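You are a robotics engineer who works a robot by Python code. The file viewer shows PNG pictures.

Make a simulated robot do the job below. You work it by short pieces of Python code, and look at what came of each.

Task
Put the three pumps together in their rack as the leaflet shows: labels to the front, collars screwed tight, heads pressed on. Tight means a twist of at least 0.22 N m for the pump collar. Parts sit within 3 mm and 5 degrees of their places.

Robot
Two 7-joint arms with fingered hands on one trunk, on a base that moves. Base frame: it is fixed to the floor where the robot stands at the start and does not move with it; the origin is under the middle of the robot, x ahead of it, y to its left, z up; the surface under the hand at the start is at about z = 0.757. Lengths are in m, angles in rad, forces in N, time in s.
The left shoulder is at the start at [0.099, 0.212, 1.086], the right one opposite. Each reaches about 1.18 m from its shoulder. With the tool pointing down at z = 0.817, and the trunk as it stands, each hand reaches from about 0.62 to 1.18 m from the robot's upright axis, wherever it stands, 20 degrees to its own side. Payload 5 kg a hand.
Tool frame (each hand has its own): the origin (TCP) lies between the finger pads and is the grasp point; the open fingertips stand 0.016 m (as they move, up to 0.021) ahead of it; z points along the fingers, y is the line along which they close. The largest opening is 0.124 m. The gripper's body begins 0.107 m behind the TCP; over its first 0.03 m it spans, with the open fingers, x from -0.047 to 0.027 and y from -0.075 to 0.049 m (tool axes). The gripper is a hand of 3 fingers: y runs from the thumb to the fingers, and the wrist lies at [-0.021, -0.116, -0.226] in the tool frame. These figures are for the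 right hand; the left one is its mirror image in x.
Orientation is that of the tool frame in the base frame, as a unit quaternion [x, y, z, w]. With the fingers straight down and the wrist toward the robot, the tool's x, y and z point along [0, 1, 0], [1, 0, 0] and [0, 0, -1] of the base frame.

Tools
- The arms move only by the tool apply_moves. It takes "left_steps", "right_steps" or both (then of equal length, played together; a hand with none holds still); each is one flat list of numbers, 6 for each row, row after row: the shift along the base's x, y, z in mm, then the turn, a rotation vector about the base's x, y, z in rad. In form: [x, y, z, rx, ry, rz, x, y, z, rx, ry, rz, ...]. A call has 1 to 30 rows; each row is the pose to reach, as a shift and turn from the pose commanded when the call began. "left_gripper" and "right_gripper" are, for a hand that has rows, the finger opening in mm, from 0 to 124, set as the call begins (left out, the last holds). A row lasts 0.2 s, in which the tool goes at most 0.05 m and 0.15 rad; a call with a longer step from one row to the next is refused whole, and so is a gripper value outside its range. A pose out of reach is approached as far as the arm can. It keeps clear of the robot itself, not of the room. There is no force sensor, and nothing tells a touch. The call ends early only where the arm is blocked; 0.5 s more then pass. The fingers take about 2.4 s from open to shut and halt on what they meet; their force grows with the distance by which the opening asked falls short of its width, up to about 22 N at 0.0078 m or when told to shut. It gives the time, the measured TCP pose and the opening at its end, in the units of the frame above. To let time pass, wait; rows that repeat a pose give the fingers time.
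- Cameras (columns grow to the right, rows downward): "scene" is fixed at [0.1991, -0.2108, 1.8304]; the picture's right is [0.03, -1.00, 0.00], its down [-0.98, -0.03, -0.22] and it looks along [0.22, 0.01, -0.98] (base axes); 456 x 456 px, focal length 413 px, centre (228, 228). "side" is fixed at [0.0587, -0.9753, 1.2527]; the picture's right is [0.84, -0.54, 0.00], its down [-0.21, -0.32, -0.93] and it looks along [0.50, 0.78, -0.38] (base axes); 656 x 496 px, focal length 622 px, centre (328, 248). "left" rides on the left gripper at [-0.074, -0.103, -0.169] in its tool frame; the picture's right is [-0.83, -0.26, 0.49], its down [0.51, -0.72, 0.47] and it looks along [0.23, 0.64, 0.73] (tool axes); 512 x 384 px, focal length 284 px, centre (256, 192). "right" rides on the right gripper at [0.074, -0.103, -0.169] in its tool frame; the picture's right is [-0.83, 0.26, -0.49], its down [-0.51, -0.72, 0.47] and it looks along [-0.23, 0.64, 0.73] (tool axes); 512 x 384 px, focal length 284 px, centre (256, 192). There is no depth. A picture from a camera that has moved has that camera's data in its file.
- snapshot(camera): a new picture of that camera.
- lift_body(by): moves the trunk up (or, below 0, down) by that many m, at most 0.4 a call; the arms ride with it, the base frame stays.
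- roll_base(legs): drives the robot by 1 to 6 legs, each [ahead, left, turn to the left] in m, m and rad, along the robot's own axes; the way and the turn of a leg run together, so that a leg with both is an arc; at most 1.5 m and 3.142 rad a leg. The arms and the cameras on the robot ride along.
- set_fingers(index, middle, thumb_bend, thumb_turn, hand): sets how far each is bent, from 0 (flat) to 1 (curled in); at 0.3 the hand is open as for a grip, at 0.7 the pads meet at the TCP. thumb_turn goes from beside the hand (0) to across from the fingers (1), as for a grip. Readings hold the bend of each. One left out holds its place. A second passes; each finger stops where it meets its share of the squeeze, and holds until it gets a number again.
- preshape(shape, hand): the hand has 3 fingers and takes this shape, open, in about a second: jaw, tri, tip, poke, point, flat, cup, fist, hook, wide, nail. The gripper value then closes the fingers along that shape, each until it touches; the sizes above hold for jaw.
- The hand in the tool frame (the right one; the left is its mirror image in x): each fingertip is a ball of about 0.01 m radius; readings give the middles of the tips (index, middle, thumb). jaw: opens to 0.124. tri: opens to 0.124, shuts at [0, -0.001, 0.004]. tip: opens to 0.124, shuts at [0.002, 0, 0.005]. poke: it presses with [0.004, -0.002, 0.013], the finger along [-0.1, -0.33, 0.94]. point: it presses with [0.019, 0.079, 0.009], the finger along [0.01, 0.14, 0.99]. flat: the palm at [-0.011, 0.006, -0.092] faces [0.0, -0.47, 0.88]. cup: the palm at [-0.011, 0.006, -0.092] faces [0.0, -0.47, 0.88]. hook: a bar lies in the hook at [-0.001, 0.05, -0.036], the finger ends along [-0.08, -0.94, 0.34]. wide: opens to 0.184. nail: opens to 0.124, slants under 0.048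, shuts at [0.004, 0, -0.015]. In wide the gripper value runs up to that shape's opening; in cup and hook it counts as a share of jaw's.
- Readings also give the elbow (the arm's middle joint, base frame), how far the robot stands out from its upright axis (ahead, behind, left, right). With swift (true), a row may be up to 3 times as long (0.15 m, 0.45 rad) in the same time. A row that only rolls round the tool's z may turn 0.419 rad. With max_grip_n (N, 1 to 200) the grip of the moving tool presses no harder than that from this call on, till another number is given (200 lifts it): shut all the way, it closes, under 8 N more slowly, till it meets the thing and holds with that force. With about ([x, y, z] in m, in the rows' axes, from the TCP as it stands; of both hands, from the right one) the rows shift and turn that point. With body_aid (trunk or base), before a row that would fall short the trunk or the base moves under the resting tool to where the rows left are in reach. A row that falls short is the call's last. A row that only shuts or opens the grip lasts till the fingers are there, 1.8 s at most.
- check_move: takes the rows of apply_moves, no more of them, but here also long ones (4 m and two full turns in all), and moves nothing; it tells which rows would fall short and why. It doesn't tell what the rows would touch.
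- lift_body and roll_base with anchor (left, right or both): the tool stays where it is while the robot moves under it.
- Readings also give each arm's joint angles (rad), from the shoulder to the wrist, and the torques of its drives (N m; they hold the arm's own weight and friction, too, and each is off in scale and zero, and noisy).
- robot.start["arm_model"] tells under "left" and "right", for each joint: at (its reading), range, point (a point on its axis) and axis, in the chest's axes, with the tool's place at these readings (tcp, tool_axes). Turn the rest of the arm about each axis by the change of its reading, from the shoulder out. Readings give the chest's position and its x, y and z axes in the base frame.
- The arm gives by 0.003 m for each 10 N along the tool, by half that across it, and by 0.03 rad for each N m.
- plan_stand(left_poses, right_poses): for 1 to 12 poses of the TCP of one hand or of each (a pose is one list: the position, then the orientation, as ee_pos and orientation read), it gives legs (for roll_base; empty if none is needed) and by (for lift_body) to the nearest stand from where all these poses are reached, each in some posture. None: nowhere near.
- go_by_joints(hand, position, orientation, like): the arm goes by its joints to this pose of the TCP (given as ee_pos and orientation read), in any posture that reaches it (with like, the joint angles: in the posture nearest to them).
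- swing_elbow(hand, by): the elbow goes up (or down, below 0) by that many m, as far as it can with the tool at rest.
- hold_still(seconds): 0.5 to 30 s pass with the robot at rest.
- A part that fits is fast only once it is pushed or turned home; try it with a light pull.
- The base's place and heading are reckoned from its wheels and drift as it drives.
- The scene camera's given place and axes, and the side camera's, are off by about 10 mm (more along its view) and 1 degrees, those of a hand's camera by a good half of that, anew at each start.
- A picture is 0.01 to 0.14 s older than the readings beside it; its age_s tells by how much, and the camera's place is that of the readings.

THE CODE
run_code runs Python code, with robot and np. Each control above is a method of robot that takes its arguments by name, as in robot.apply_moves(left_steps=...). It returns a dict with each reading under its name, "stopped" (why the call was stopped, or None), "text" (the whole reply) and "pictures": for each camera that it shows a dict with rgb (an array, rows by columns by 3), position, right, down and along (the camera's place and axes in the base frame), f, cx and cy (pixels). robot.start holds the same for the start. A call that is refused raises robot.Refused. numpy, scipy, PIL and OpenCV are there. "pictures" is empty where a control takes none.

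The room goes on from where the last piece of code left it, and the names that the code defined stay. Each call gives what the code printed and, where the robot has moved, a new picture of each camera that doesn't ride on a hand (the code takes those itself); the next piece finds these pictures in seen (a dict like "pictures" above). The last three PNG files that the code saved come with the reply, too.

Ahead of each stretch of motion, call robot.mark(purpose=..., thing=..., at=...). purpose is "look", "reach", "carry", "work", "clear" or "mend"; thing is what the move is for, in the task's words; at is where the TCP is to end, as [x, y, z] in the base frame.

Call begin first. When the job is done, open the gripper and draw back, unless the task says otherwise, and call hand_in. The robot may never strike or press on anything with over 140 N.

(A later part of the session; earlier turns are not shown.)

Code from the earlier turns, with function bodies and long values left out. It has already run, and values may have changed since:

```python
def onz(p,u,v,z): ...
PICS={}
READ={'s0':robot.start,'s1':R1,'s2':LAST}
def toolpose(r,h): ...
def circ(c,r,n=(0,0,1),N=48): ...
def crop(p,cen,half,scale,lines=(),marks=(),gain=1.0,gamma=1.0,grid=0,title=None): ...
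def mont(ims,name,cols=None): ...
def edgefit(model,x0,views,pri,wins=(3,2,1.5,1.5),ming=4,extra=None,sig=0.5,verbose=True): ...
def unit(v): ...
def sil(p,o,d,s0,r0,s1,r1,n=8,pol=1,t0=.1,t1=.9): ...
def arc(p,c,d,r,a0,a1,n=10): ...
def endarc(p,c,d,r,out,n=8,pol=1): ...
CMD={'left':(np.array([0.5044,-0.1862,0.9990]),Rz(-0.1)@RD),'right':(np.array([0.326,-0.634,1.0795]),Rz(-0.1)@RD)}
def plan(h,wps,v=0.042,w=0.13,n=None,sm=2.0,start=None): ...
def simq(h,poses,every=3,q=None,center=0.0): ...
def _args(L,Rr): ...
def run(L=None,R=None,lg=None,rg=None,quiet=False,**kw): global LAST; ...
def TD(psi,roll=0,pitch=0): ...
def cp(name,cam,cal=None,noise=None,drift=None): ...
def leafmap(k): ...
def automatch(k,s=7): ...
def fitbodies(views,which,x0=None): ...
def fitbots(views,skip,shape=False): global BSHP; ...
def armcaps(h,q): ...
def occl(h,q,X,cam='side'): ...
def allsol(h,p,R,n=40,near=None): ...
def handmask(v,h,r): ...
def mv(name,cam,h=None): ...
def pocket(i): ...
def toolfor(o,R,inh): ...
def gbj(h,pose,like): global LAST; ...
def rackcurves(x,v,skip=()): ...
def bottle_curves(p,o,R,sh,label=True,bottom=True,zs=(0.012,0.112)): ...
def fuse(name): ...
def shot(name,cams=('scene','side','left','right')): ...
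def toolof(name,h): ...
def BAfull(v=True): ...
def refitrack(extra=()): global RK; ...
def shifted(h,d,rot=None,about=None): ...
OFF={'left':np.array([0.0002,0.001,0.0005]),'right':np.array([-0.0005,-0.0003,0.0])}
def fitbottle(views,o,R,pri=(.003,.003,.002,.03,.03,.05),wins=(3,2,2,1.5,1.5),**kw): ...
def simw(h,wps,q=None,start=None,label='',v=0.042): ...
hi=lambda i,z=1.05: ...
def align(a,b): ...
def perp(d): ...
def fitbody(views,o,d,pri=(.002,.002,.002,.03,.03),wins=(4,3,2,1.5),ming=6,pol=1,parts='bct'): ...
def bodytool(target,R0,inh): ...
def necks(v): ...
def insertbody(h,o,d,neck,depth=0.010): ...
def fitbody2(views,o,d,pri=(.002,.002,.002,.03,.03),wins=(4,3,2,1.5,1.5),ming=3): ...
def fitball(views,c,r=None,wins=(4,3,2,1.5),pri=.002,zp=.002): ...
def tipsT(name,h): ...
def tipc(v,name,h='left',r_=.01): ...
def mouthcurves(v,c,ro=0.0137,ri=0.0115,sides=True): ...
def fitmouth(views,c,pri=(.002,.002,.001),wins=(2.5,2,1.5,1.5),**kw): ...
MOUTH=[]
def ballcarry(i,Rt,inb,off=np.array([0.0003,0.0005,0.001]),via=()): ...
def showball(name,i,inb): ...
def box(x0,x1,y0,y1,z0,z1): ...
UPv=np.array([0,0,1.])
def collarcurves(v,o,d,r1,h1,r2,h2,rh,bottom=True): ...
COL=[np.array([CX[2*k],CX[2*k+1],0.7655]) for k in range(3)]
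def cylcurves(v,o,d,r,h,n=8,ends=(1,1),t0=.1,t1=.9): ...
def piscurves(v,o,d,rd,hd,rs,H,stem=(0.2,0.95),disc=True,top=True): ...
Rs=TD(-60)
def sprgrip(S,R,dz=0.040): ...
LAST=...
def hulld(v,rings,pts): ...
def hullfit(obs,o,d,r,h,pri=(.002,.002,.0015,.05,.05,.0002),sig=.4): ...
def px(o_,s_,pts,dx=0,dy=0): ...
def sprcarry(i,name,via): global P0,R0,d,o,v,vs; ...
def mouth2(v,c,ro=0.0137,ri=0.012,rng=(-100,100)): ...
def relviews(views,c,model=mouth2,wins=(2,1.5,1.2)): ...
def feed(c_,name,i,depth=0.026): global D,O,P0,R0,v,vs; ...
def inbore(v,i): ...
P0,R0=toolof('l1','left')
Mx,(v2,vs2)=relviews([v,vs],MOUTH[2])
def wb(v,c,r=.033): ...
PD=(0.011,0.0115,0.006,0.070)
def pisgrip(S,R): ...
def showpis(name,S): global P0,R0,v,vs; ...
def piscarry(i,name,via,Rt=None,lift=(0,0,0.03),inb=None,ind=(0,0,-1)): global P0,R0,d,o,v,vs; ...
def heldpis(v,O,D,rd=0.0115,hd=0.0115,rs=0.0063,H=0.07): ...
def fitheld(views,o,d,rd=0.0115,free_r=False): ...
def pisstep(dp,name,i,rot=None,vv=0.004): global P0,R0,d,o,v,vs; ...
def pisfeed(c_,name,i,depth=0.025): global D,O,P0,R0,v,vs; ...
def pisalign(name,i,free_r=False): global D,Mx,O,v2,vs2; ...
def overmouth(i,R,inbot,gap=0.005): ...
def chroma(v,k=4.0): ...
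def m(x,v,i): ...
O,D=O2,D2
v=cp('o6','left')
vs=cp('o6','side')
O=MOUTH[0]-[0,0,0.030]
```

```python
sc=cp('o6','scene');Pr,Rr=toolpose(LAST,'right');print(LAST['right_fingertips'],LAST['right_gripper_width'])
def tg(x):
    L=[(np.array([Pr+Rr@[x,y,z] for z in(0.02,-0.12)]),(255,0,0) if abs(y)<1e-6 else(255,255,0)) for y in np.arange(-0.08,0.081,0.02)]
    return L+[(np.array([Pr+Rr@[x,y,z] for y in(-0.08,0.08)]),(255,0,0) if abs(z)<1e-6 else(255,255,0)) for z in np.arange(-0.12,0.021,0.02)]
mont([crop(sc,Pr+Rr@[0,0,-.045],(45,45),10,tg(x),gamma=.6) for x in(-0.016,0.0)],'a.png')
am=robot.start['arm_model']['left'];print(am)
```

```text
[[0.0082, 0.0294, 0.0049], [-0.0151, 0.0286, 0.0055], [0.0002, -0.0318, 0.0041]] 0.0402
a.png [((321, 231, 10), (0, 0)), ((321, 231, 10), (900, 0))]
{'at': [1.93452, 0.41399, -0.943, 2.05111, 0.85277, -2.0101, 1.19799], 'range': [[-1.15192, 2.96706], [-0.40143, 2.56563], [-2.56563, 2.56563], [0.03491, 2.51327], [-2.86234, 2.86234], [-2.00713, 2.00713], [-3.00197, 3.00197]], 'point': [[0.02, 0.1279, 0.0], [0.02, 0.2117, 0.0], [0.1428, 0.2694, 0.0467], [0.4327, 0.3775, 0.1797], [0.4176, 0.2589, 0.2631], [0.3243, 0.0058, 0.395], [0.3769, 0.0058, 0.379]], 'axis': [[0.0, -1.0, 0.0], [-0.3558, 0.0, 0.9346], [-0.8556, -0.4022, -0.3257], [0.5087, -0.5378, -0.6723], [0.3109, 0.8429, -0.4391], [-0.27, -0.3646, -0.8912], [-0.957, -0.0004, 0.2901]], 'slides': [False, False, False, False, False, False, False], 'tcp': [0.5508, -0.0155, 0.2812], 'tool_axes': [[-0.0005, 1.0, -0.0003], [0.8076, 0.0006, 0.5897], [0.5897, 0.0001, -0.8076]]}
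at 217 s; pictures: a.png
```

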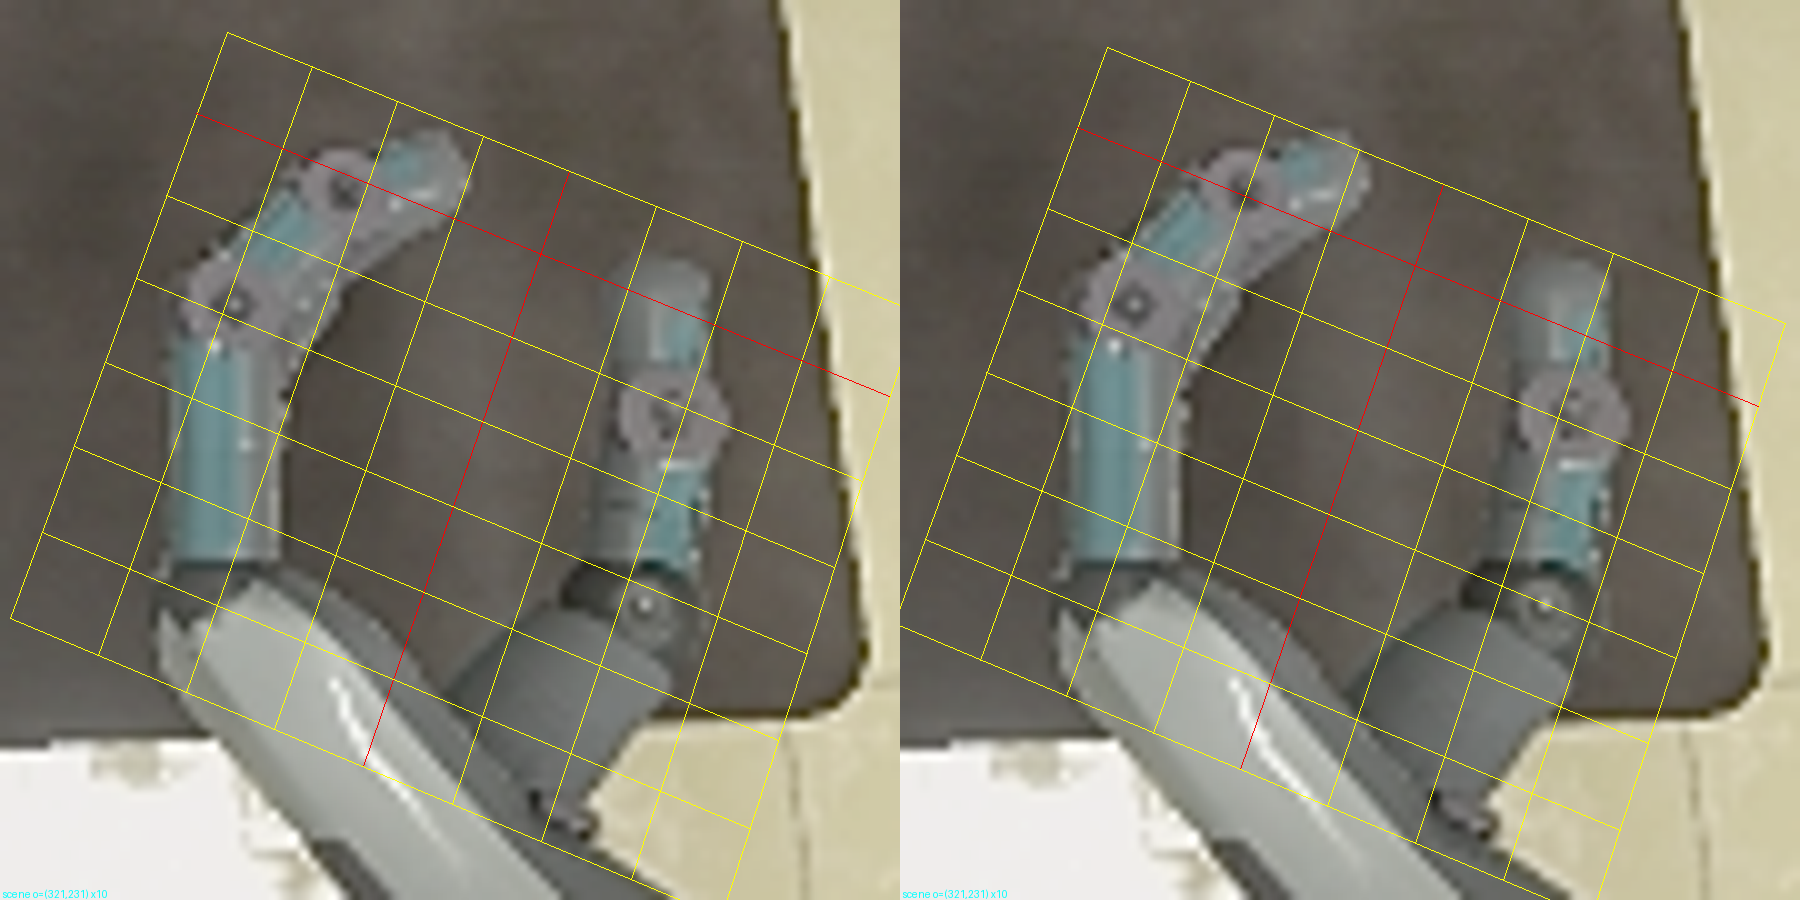

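```python
def tgrid(name,x):
    Pr,Rr=toolof(name,'left')
    L=[(np.array([Pr+Rr@[x,y,z] for z in(0.02,-0.12)]),(255,0,0) if abs(y)<1e-6 else(255,255,0)) for y in np.arange(-0.08,0.081,0.02)]
    return L+[(np.array([Pr+Rr@[x,y,z] for y in(-0.08,0.08)]),(255,0,0) if abs(z)<1e-6 else(255,255,0)) for z in np.arange(-0.12,0.021,0.02)]
print([(k,READ[k]['left_gripper_width'],round(float(np.degrees(np.arctan2(*toolpose(READ[k],'left')[1][1::-1,1])))),np.round(toolpose(READ[k],'left')[0],2)) for k in PICS if k in READ and 'side' in PICS[k] and k[0] in 'abcdef'])
ims=[]
for k in('j5','k4'):
    Pr,Rr=toolof(k,'left');ims.append(crop(cp(k,'side'),Pr+Rr@[0,0,-.045],(55,55),8,tgrid(k,-0.019),gamma=.7,title=k))
mont(ims,'a.png')
```

```text
[('a1', 0.0843, -11, array([0.52, 0.04, 1.01])), ('a2', 0.0843, -11, array([0.52, 0.04, 1.01])), ('a3', 0.0843, -16, array([0.53, 0.19, 0.96])), ('a4', 0.0843, -16, array([0.53, 0.18, 0.87])), ('a5', 0.0525, -16, array([0.53, 0.18, 0.87])), ('a7', 0.0501, -87, array([ 0.41, -0.22,  0.93])), ('a8', 0.0501, -87, array([ 0.41, -0.22,  0.91])), ('a9', 0.0505, -87, array([ 0.4 , -0.22,  0.87])), ('a10', 0.0835, -87, array([ 0.4 , -0.22,  0.87])), ('b1', 0.0835, -123, array([0.63, 0.06, 0.94])), ('b2', 0.0835, -122, array([0.63, 0.06, 0.86])), ('b3', 0.0521, -122, array([0.63, 0.06, 0.86])), ('b4', 0.0502, 2, array([ 0.41, -0.3 ,  0.92])), ('b5', 0.0502, 2, array([ 0.41, -0.29,  0.87])), ('c1', 0.085, -14, array([ 0.6 , -0.15,  0.86])), ('c2', 0.0502, -14, array([ 0.6 , -0.15,  0.86])), ('c3', 0.0499, 3, array([ 0.42, -0.37,  0.92])), ('c4', 0.0499, 3, array([ 0.42, -0.37,  0.87])), ('c5', 0.0795, 3, array([ 0.42, -0.37,  0.87])), ('d1', 0.0795, -126, array([ 0.54, -0.22,  0.88])), ('d2', 0.0443, -126, array([ 0.53, -0.22,  0.78])), ('d3', 0.0205,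 -126, array([ 0.53, -0.22,  0.78])), ('e1', 0.0215, -78, array([ 0.41, -0.29,  1.05])), ('e2', 0.0215, -78, array([ 0.42, -0.3 ,  0.96])), ('e3', 0.0436, -78, array([ 0.42, -0.3 ,  0.96])), ('f1', 0.0435, -37, array([ 0.66, -0.17,  0.78])), ('f2', 0.0219, -37, array([ 0.66, -0.17,  0.78])), ('f3', 0.0196, -55, array([ 0.41, -0.22,  1.05])), ('f4', 0.0154, -55, array([ 0.41, -0.22,  0.96])), ('f5', 0.0445, -55, array([ 0.41, -0.22,  0.96]))]
a.png [((182, 131, 8), (0, 0)), ((211, 145, 8), (880, 0))]
at 217 s; pictures: a.png
```

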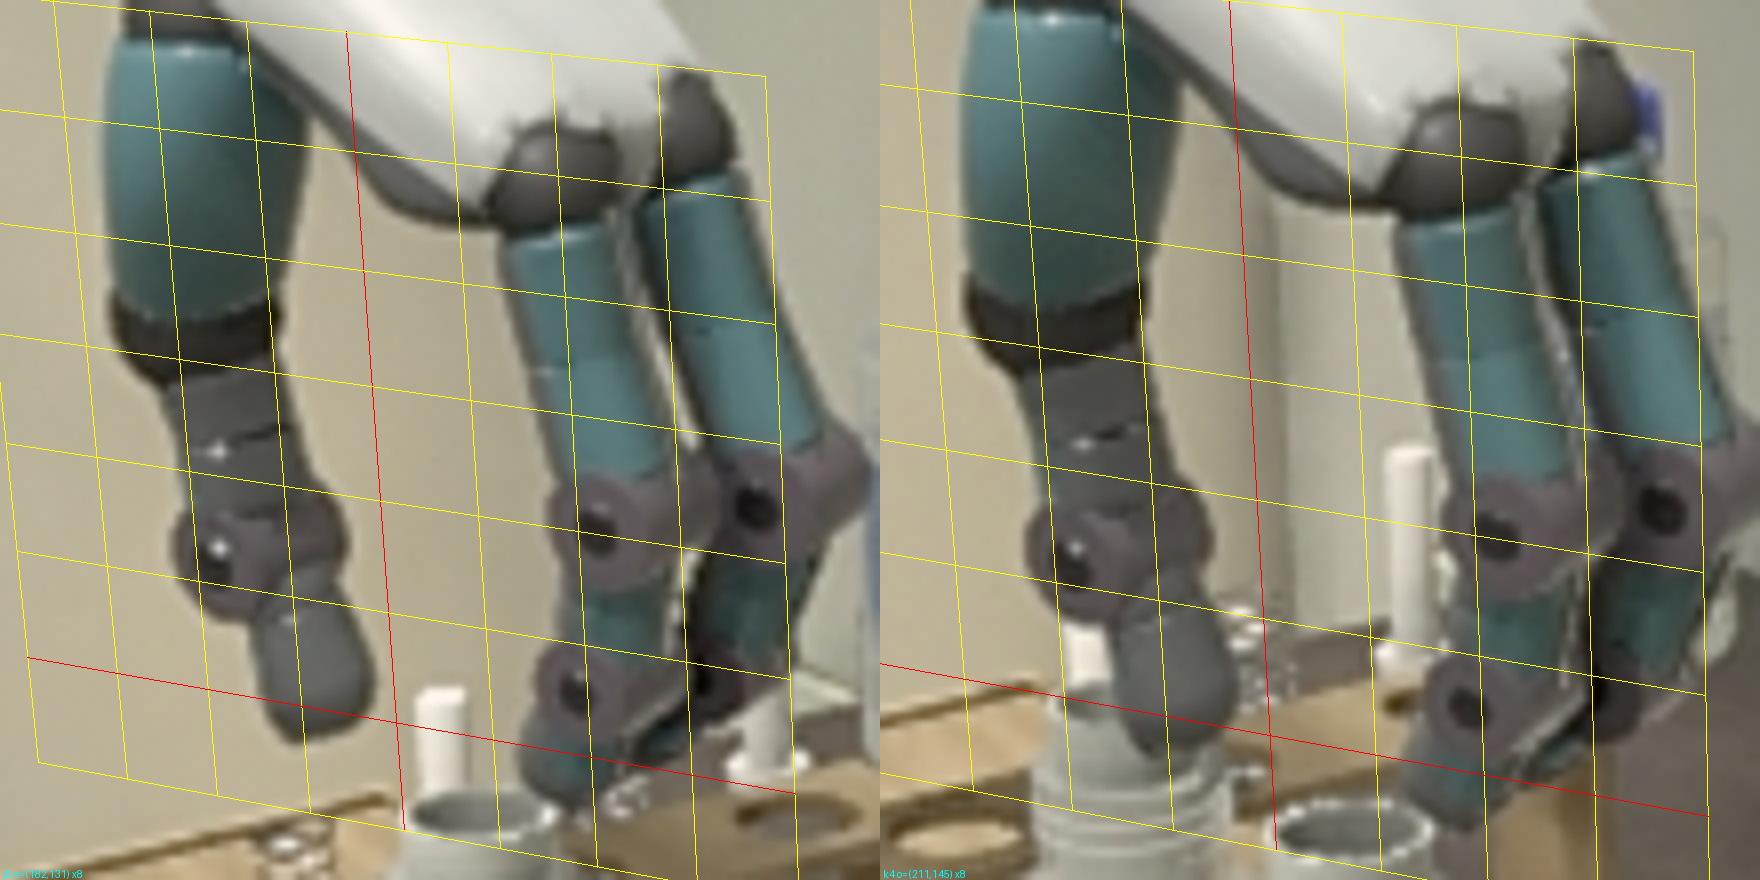

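```python
C3=COL[2];vi=cp('i1','left');vs=cp('m1','side');sc=cp('m1','scene');vi2=cp('i2','left')
mont([crop(vi,C3+[0.01,-0.015,0],(70,70),6,grid=20,gamma=.8),crop(vs,C3+[-0.02,-0.015,0],(42,42),10,grid=10,gamma=.7),crop(sc,C3+[0,-0.015,0],(35,35),12,grid=10,gamma=.8),crop(cp('j1','left'),C3+[0,-0.015,0],(70,70),6,grid=20,gamma=.8)],'a.png',2)
```

```text
a.png [((304, 232, 6), (0, 0)), ((136, 278, 10), (840, 0)), ((148, 223, 12), (0, 840)), ((299, 39, 6), (840, 840))]
at 217 s; pictures: a.png
```

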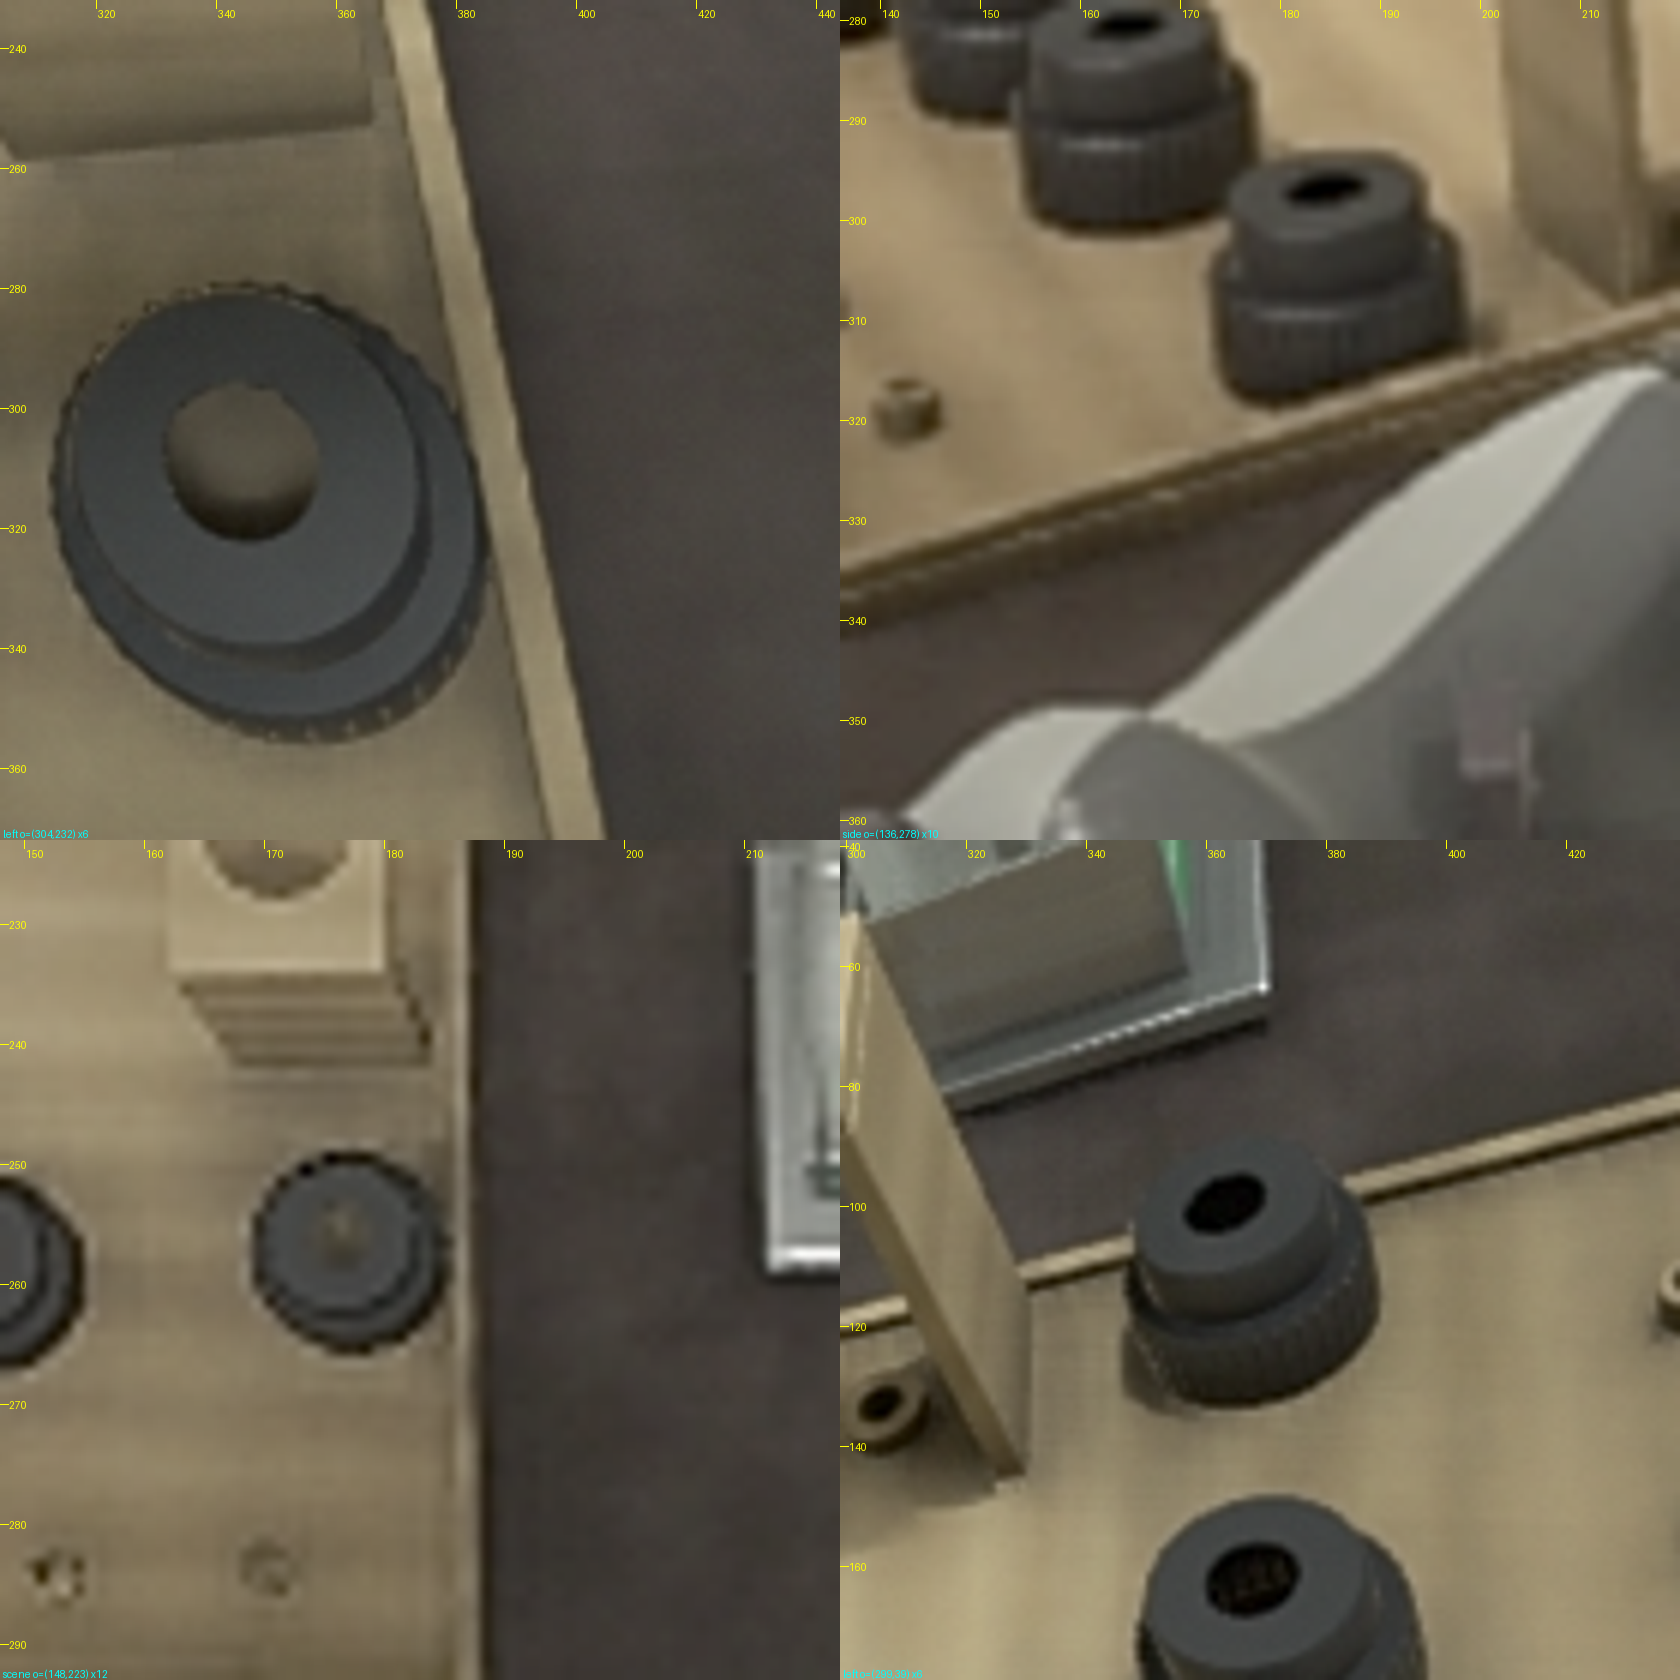

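```python
vj=cp('j1','left')
def lineat(v,p,z,x=0.356):
    a,b=[onz(v,*q_,z) for q_ in p];t=(x-a[0])/(b[0]-a[0]);return a[1]+t*(b[1]-a[1])
for z in(0.757,0.766,0.768,0.770,0.772,0.774):
    print(z,'outer',np.round([lineat(vi,px((304,232),6,[(432,0),(607,840)]),z),lineat(vj,px((299,39),6,[(1025,1264),(1680,1090)],840,840),z),lineat(vs,px((136,278),10,[(840,577),(1680,306)],840),z)],4),
      'inner',np.round([lineat(vi,px((304,232),6,[(386,0),(555,840)]),z),lineat(vj,px((299,39),6,[(1025,1279),(1680,1110)],840,840),z)],4),'base',round(lineat(vs,px((136,278),10,[(840,636),(1400,452)],840),z),4))
for i in range(3):
    q,cur=simw('left',[(np.r_[MOUTH[i][:2],1.0],TD(-60)),(np.r_[MOUTH[i][:2],0.94],TD(0))],label=str(i))
    for psi in(20,40,60,0,-85,-120,-150):
        q,cur=simw('left',[(np.r_[MOUTH[i][:2],0.935],TD(psi))],q=q,start=cur,label=f'{i} {psi}')
```

```text
0.757 outer [-0.1123 -0.1252 -0.0906] inner [-0.1074 -0.1206] base -0.1081
0.766 outer [-0.1119 -0.1159 -0.1064] inner [-0.1072 -0.1115] base -0.1235
0.768 outer [-0.1118 -0.1139 -0.1099] inner [-0.1071 -0.1095] base -0.1269
0.77 outer [-0.1117 -0.1118 -0.1134] inner [-0.1071 -0.1074] base -0.1304
0.772 outer [-0.1117 -0.1097 -0.1169] inner [-0.1071 -0.1054] base -0.1338
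0.774 outer [-0.1116 -0.1077 -0.1203] inner [-0.107  -0.1034] base -0.1372
0 l [ 0.41 -0.22  1.  ] [ 1.36  0.96 -1.1   2.23  1.23 -1.11  0.14] err 0.0 marg 0.28 min|q6| 1.07 elb [0.16 0.28 1.16] max y 0.29 dq 0.1
0 l [ 0.41 -0.22  0.94] [ 1.19  0.79 -1.14  2.35  0.48 -1.66  1.28] err 0.0 marg 0.16 min|q6| 1.12 elb [0.18 0.22 1.07] max y 0.28 dq 1.1
0 20 l [ 0.41 -0.22  0.94] [ 1.17  0.67 -1.13  2.31  0.39 -1.94  1.54] err 0.0 marg 0.07 min|q6| 1.72 elb [0.2  0.18 1.04] max y 0.22 dq 0.3
0 40 l [ 0.41 -0.22  0.94] [ 1.48  0.64 -1.45  2.25  0.64 -2.01  2.1 ] err 0.023 marg 0.0 min|q6| 2.0 elb [0.27 0.17 1.13] max y 0.17 dq 0.6
0 60 l [ 0.41 -0.22  0.94] [ 1.77  0.56 -1.74  2.16  1.01 -2.01  2.63] err 0.012 marg 0.0 min|q6| 2.01 elb [0.32 0.13 1.23] max y 0.16 dq 0.5
0 0 l [ 0.41 -0.22  0.94] [ 1.93  0.8  -1.96  2.34  0.63 -1.36  1.75] err 0.0 marg 0.03 min|q6| 1.36 elb [0.26 0.23 1.29] max y 0.23 dq 0.9
0 -85 l [ 0.41 -0.22  0.94] [ 2.23  0.82 -2.29  2.07  1.93 -0.45 -0.62] err 0.0 marg 0.13 min|q6| 0.3 elb [0.24 0.24 1.38] max y 0.27 dq 2.4
0 -120 l [ 0.41 -0.22  0.94] [ 2.05  0.78 -2.04  1.89  2.22 -0.91 -1.35] err 0.0 marg 0.33 min|q6| 0.52 elb [0.27 0.22 1.33] max y 0.24 dq 0.7
0 -150 l [ 0.41 -0.22  0.94] [ 2.01  0.66 -1.99  1.78  2.25 -1.24 -1.76] err 0.0 marg 0.54 min|q6| 0.96 elb [0.3  0.18 1.32] max y 0.22 dq 0.4
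1 l [ 0.41 -0.29  1.  ] [ 1.39  0.79 -1.14  2.2   1.12 -1.18  0.26] err 0.0 marg 0.28 min|q6| 1.07 elb [0.22 0.22 1.13] max y 0.27 dq 0.2
1 l [ 0.41 -0.29  0.94] [ 1.23  0.6  -1.19  2.27  0.43 -1.77  1.32] err 0.0 marg 0.22 min|q6| 1.2 elb [0.23 0.15 1.05] max y 0.22 dq 1.1
1 20 l [ 0.41 -0.29  0.94] [ 1.21  0.49 -1.2   2.23  0.35 -2.01  1.59] err 0.007 marg 0.0 min|q6| 1.82 elb [0.24 0.11 1.03] max y 0.14 dq 0.3
1 40 l [ 0.41 -0.29  0.94] [ 1.63  0.47 -1.61  2.15  0.77 -2.01  2.28] err 0.023 marg 0.0 min|q6| 2.01 elb [0.33 0.09 1.17] max y 0.1 dq 0.7
1 60 l [ 0.41 -0.29  0.94] [ 1.8   0.38 -1.77  2.05  1.09 -2.01  2.71] err 0.004 marg 0.0 min|q6| 2.01 elb [0.36 0.05 1.24] max y 0.08 dq 0.4
1 0 l [ 0.41 -0.29  0.94] [ 1.97  0.59 -1.98  2.27  0.69 -1.41  1.87] err 0.0 marg 0.03 min|q6| 1.41 elb [0.32 0.15 1.3 ] max y 0.15 dq 0.8
1 -85 l [ 0.41 -0.29  0.94] [ 2.53  0.31 -2.56  2.05  0.79  0.18  0.87] err 0.109 marg 0.0 min|q6| 0.01 elb [0.3  0.04 1.54] max y 0.2 dq 2.2
1 -120 l [ 0.41 -0.29  0.94] [ 2.39  0.35 -2.55  1.85 -0.17  0.61  1.31] err 0.099 marg 0.0 min|q6| 0.22 elb [0.32 0.06 1.48] max y 0.06 dq 1.0
1 -150 l [ 0.41 -0.29  0.94] [ 2.34  0.27 -2.48  1.72 -0.32  0.95  1.05] err 0.0 marg 0.03 min|q6| 0.66 elb [0.34 0.02 1.46] max y 0.05 dq 0.3
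2 l [ 0.41 -0.37  1.  ] [ 1.42  0.61 -1.18  2.13  1.03 -1.24  0.36] err 0.0 marg 0.28 min|q6| 1.07 elb [0.27 0.16 1.11] max y 0.27 dq 0.4
2 l [ 0.41 -0.37  0.94] [ 1.26  0.42 -1.24  2.17  0.39 -1.84  1.35] err 0.0 marg 0.17 min|q6| 1.27 elb [0.26 0.07 1.03] max y 0.15 dq 1.0
2 20 l [ 0.41 -0.37  0.94] [ 1.3   0.34 -1.3   2.11  0.38 -2.01  1.68] err 0.019 marg 0.0 min|q6| 1.89 elb [0.28 0.03 1.04] max y 0.06 dq 0.3
2 40 l [ 0.41 -0.37  0.94] [ 1.69  0.29 -1.66  2.02  0.85 -2.01  2.36] err 0.023 marg 0.0 min|q6| 2.01 elb [0.36 0.01 1.19] max y 0.03 dq 0.7
2 60 l [ 0.41 -0.37  0.94] [ 1.81  0.21 -1.77  1.91  1.15 -2.01  2.75] err 0.002 marg 0.0 min|q6| 2.01 elb [ 0.37 -0.03  1.24] max y 0.0 dq 0.4
2 0 l [ 0.41 -0.37  0.94] [ 1.98  0.4  -1.96  2.17  0.75 -1.44  1.95] err 0.0 marg 0.03 min|q6| 1.44 elb [0.36 0.06 1.31] max y 0.06 dq 0.8
2 -85 l [ 0.41 -0.37  0.94] [ 2.5   0.15 -2.56  1.98  1.06  0.17  0.74] err 0.065 marg 0.0 min|q6| 0.07 elb [ 0.32 -0.04  1.54] max y 0.12 dq 1.8
2 -120 l [ 0.41 -0.37  0.94] [ 2.41  0.16 -2.56  1.78  0.07  0.58  1.21] err 0.069 marg 0.0 min|q6| 0.22 elb [ 0.34 -0.04  1.5 ] max y -0.03 dq 1.0
2 -150 l [ 0.41 -0.37  0.94] [ 2.36  0.07 -2.53  1.63 -0.11  0.92  0.98] err 0.0 marg 0.0 min|q6| 0.63 elb [ 0.35 -0.08  1.48] max y -0.04 dq 0.3
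at 217 s; pictures: none, as the robot has not moved
```

```python
CD=(0.0207,0.019,0.016,0.0305,0.0066);INC=np.array([0.004,-0.001,0.0175])
def colgrip(C,R,dz=0):return C+[0,0,dz]-R@INC-OFF['left']
OFF['left']=np.array([0.0002,0.0007,0.001])
for psi,via in((0,(0.385,-0.11,0.99)),(-8,(0.385,-0.11,0.99))):
    Rc=TD(psi);gp=colgrip(COL[1],Rc);p0=CMD['left'][0]
    PL=plan('left',[(p0+[0,0.002,0.035],Rs,0.025),(via,TD(-40),0.045),(gp+[0.005,-0.002,0.10],TD(psi-8),0.045),(gp+[0,0,0.05],Rc,0.035),(gp+[0,0,0.03],Rc,0.02)],sm=1.5)
    print(gp,len(PL));simq('left',PL,2)
    c=robot.check_move(**_args(PL,None));print(c['text'])
```

```text
[ 0.3511 -0.0123  0.782 ] 13
l 1 [ 0.401 -0.214  0.992] [ 1.34  0.98 -1.11  2.25  1.2  -1.09  0.15] err 0.0 marg 0.27 elb [0.16 0.29 1.15]
l 3 [ 0.391 -0.152  0.994] [ 1.3   1.12 -1.07  2.32  1.13 -1.06  0.32] err 0.0 marg 0.2 elb [0.1  0.33 1.18]
l 5 [ 0.379 -0.091  0.969] [ 1.2   1.27 -1.06  2.37  0.96 -1.01  0.55] err 0.0 marg 0.15 elb [0.04 0.36 1.2 ]
l 7 [ 0.367 -0.049  0.921] [ 1.07  1.34 -1.08  2.39  0.71 -0.99  0.85] err 0.0 marg 0.13 elb [0.01 0.37 1.21]
l 9 [ 0.355 -0.015  0.869] [ 0.96  1.35 -1.11  2.37  0.48 -1.03  1.15] err 0.0 marg 0.14 elb [-0.01  0.37  1.2 ]
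l 11 [ 0.351 -0.012  0.818] [ 0.88  1.29 -1.14  2.32  0.33 -1.06  1.29] err 0.0 marg 0.19 elb [-0.    0.36  1.17]
l 12 [ 0.351 -0.012  0.812] [ 0.87  1.29 -1.15  2.31  0.31 -1.06  1.29] err 0.0 marg 0.2 elb [-0.    0.36  1.17]
every row is in reach
left fingertips at the last pose, as now bent (base frame): [[0.375, -0.021, 0.808], [0.376, 0.004, 0.808], [0.325, -0.012, 0.81]]
[ 0.3505 -0.0124  0.782 ] 12
l 1 [ 0.401 -0.214  0.992] [ 1.34  0.98 -1.11  2.25  1.2  -1.09  0.15] err 0.0 marg 0.27 elb [0.16 0.29 1.15]
l 3 [ 0.392 -0.153  0.994] [ 1.3   1.12 -1.07  2.31  1.13 -1.07  0.31] err 0.0 marg 0.2 elb [0.1  0.33 1.18]
l 5 [ 0.378 -0.086  0.963] [ 1.19  1.28 -1.06  2.36  0.96 -0.99  0.54] err 0.0 marg 0.15 elb [0.04 0.36 1.2 ]
l 7 [ 0.361 -0.032  0.901] [ 1.03  1.37 -1.1   2.37  0.69 -0.91  0.84] err 0.0 marg 0.15 elb [-0.    0.37  1.22]
l 9 [ 0.351 -0.013  0.839] [ 0.91  1.35 -1.14  2.33  0.43 -0.94  1.11] err 0.0 marg 0.18 elb [-0.01  0.37  1.19]
l 11 [ 0.351 -0.012  0.812] [ 0.88  1.32 -1.15  2.3   0.36 -0.94  1.16] err 0.0 marg 0.22 elb [-0.01  0.36  1.18]
every row is in reach
left fingertips at the last pose, as now bent (base frame): [[0.373, -0.024, 0.808], [0.377, 0.001, 0.808], [0.324, -0.008, 0.81]]
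at 217 s; pictures: scene, side
```

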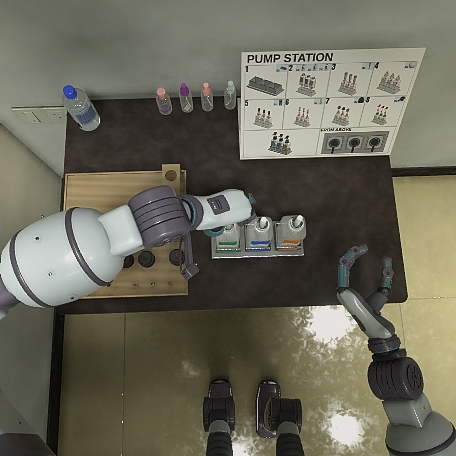

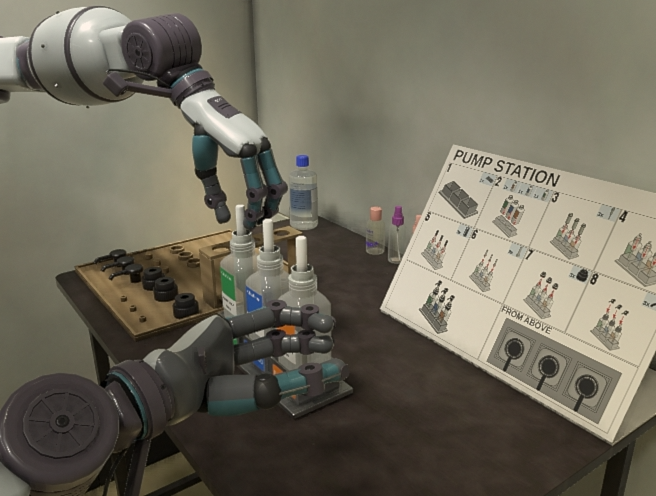

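```python
Rc=TD(0);gp=colgrip(COL[1],Rc);p0=CMD['left'][0]
PL=plan('left',[(p0+[0,0.002,0.035],Rs,0.025),((0.385,-0.11,0.99),TD(-40),0.045),(gp+[0.003,0.0,0.105],TD(-6),0.045),(gp+[0,0,0.04],Rc,0.035),(gp,Rc,0.016)],sm=1.5)
robot.mark(purpose='reach',thing='collar',at=[float(x) for x in gp])
r=run(L=PL,lg=54)
def showcol(name,C,d=UPv):
    global v,vs,P0,R0
    shot(name,('scene','side','left'));automatch((name,'left'));BAfull(None)
    v=cp(name,'left');vs=cp(name,'side');P0,R0=toolof(name,'left');print((P0-CMD['left'][0])*1000,R0.T@(C-P0))
    mont([crop(w,C+[0,0,.015],hf,s_,[c for c,_ in collarcurves(w,C,d,*CD)],gamma=.6) for w,hf,s_ in((v,(57,57),7),(vs,(33,33),12))],'a.png')
showcol('p1',COL[1])
```

```text
left t 220.0 pos [ 0.3499 -0.0106  0.7826] dev mm [-1.2  1.7  0.6] mrad [ 0.  0. -3.] w 0.0519 q [0.841, 1.26, -1.166, 2.265, 0.258, -1.025, 1.311] elb [-0.0002, 0.354, 1.1549]
   tips [[-0.0084, 0.037, 0.0052], [0.0165, 0.0369, 0.0052], [-0.0003, -0.0377, 0.0027]] bend [0.52, 0.52, 0.55, 1.0] tq [18.7, 23.49, 13.08, 13.06, -1.24, 0.18, -0.04]
('p1', 'left') table (0, None) leaflet (0, None)
[-0.2002  1.2786  0.1399] [ 0.0034 -0.0006  0.0166]
a.png [((198, 194, 7), (0, 0)), ((133, 256, 12), (798, 0))]
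at 220 s; pictures: scene, side, a.png
```

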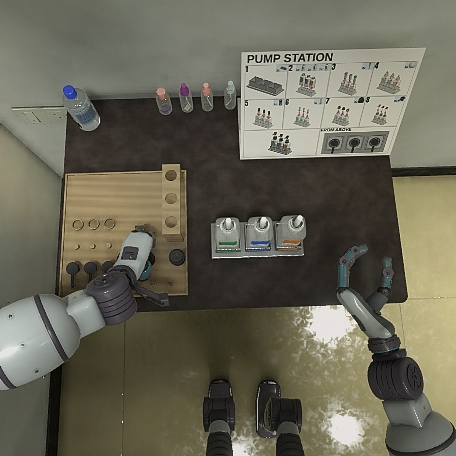

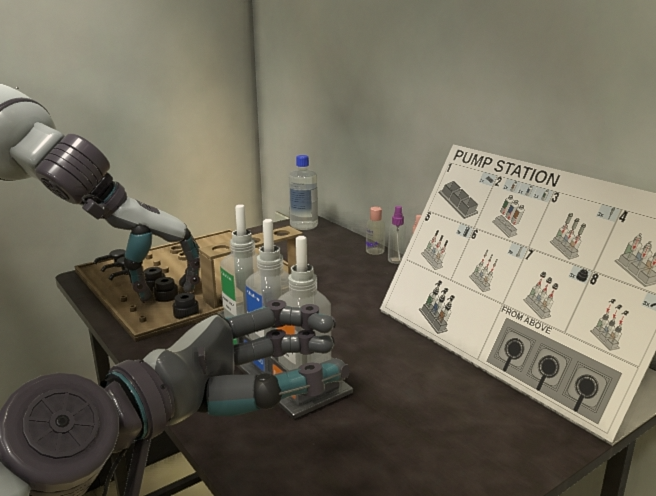

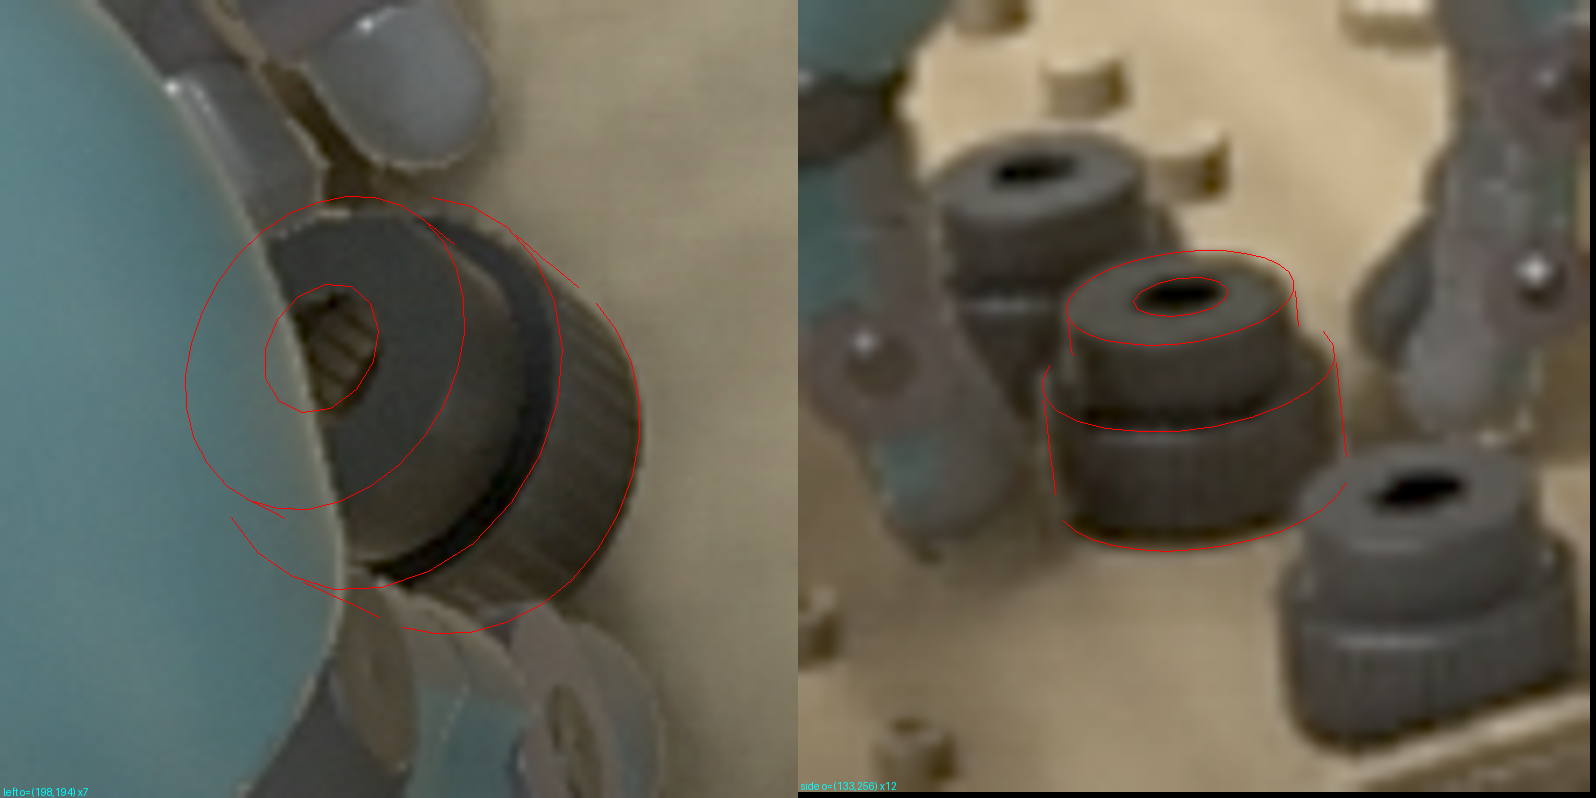

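```python
r=run(L=[CMD['left']]*4,lg=0,max_grip_n=10)
showcol('p2',COL[1])
def stemcurves(v,top,D,rs=0.0063,L=0.036):
    o=top-D*L
    if v['cam']=='scene':return [(arc(v,top,D,rs,90,270,10),endarc(v,top,D,rs,1)[1])]+sil(v,o,D,0.012,rs,L,rs,5)
    return sil(v,o,D,0,rs,L,rs,12,t0=.1,t1=.92)+[endarc(v,top,D,rs,1,8)]
STEM=[];ims=[]
for i,k in enumerate(('o6','n5','m6')):
    w=mv(k,'left');w['mask'][225:262,241:275]=True
    views=[cp('p1','side'),cp('p1','scene'),w]
    x,s,T=edgefit(lambda x,v,j:stemcurves(v,x[:3],unit(np.r_[x[3:5],1])),np.r_[MOUTH[i][:2],0.9795,0,0],views,[.002,.002,.001,.02,.02],wins=(2,1.5,1.2),ming=4)
    print(x,np.round(s*1000,2),(x[:3]-MOUTH[i])*1000);STEM.append(x[:3])
    ims+=[crop(w_,x[:3]-[0,0,.015],(25,25),8,[c for c,_ in stemcurves(w_,x[:3],unit(np.r_[x[3:5],1]))]) for w_ in views]
mont(ims,'b.png',3)
```

```text
left t 221.6 pos [ 0.3503 -0.0106  0.7827] dev mm [-0.8  1.7  0.7] mrad [ 0.  0. -3.] w 0.0337 q [0.841, 1.26, -1.166, 2.265, 0.258, -1.025, 1.311] elb [-0.0002, 0.354, 1.1549]
   tips [[-0.0093, 0.0244, 0.0052], [0.0164, 0.0265, 0.0041], [-0.0004, -0.0293, 0.0029]] bend [0.61, 0.6, 0.58, 1.0] tq [18.75, 23.5, 12.42, 13.41, -1.4, 0.14, -0.03]
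('p2', 'left') table (0, None) leaflet (0, None)
[0.1956 1.2824 0.189 ] [ 0.0034 -0.001   0.0167]
a.png [((198, 194, 7), (0, 0)), ((133, 256, 12), (798, 0))]
fit [(20, 32, 0.12), (20, 20, 0.15), (22, 32, 0.25)]
[ 0.4057 -0.2167  0.9793 -0.0029  0.0041] [ 0.26  0.18  0.26 12.74  9.77] [ 0.026  -0.7886 39.9094]
fit [(29, 32, 0.2), (20, 20, 0.14), (23, 32, 0.28)]
[ 0.4094 -0.2929  0.9795 -0.0097  0.0053] [ 0.23  0.18  0.27 11.33  8.97] [-0.9923 -0.0988 40.0779]
fit [(32, 32, 0.24), (20, 20, 0.15), (23, 32, 0.34)]
[ 0.4145 -0.3709  0.9794 -0.0038 -0.0026] [ 0.22  0.17  0.24 10.95  8.93] [-0.0462  0.6168 39.9799]
b.png [((215, 191, 8), (0, 0)), ((203, 197, 8), (400, 0)), ((229, 227, 8), (800, 0)), ((243, 206, 8), (0, 400)), ((238, 196, 8), (400, 400)), ((229, 226, 8), (800, 400)), ((276, 224, 8), (0, 800)), ((274, 195, 8), (400, 800)), ((229, 225, 8), (800, 800))]
at 222 s; pictures: scene, side, a.png, b.png
```

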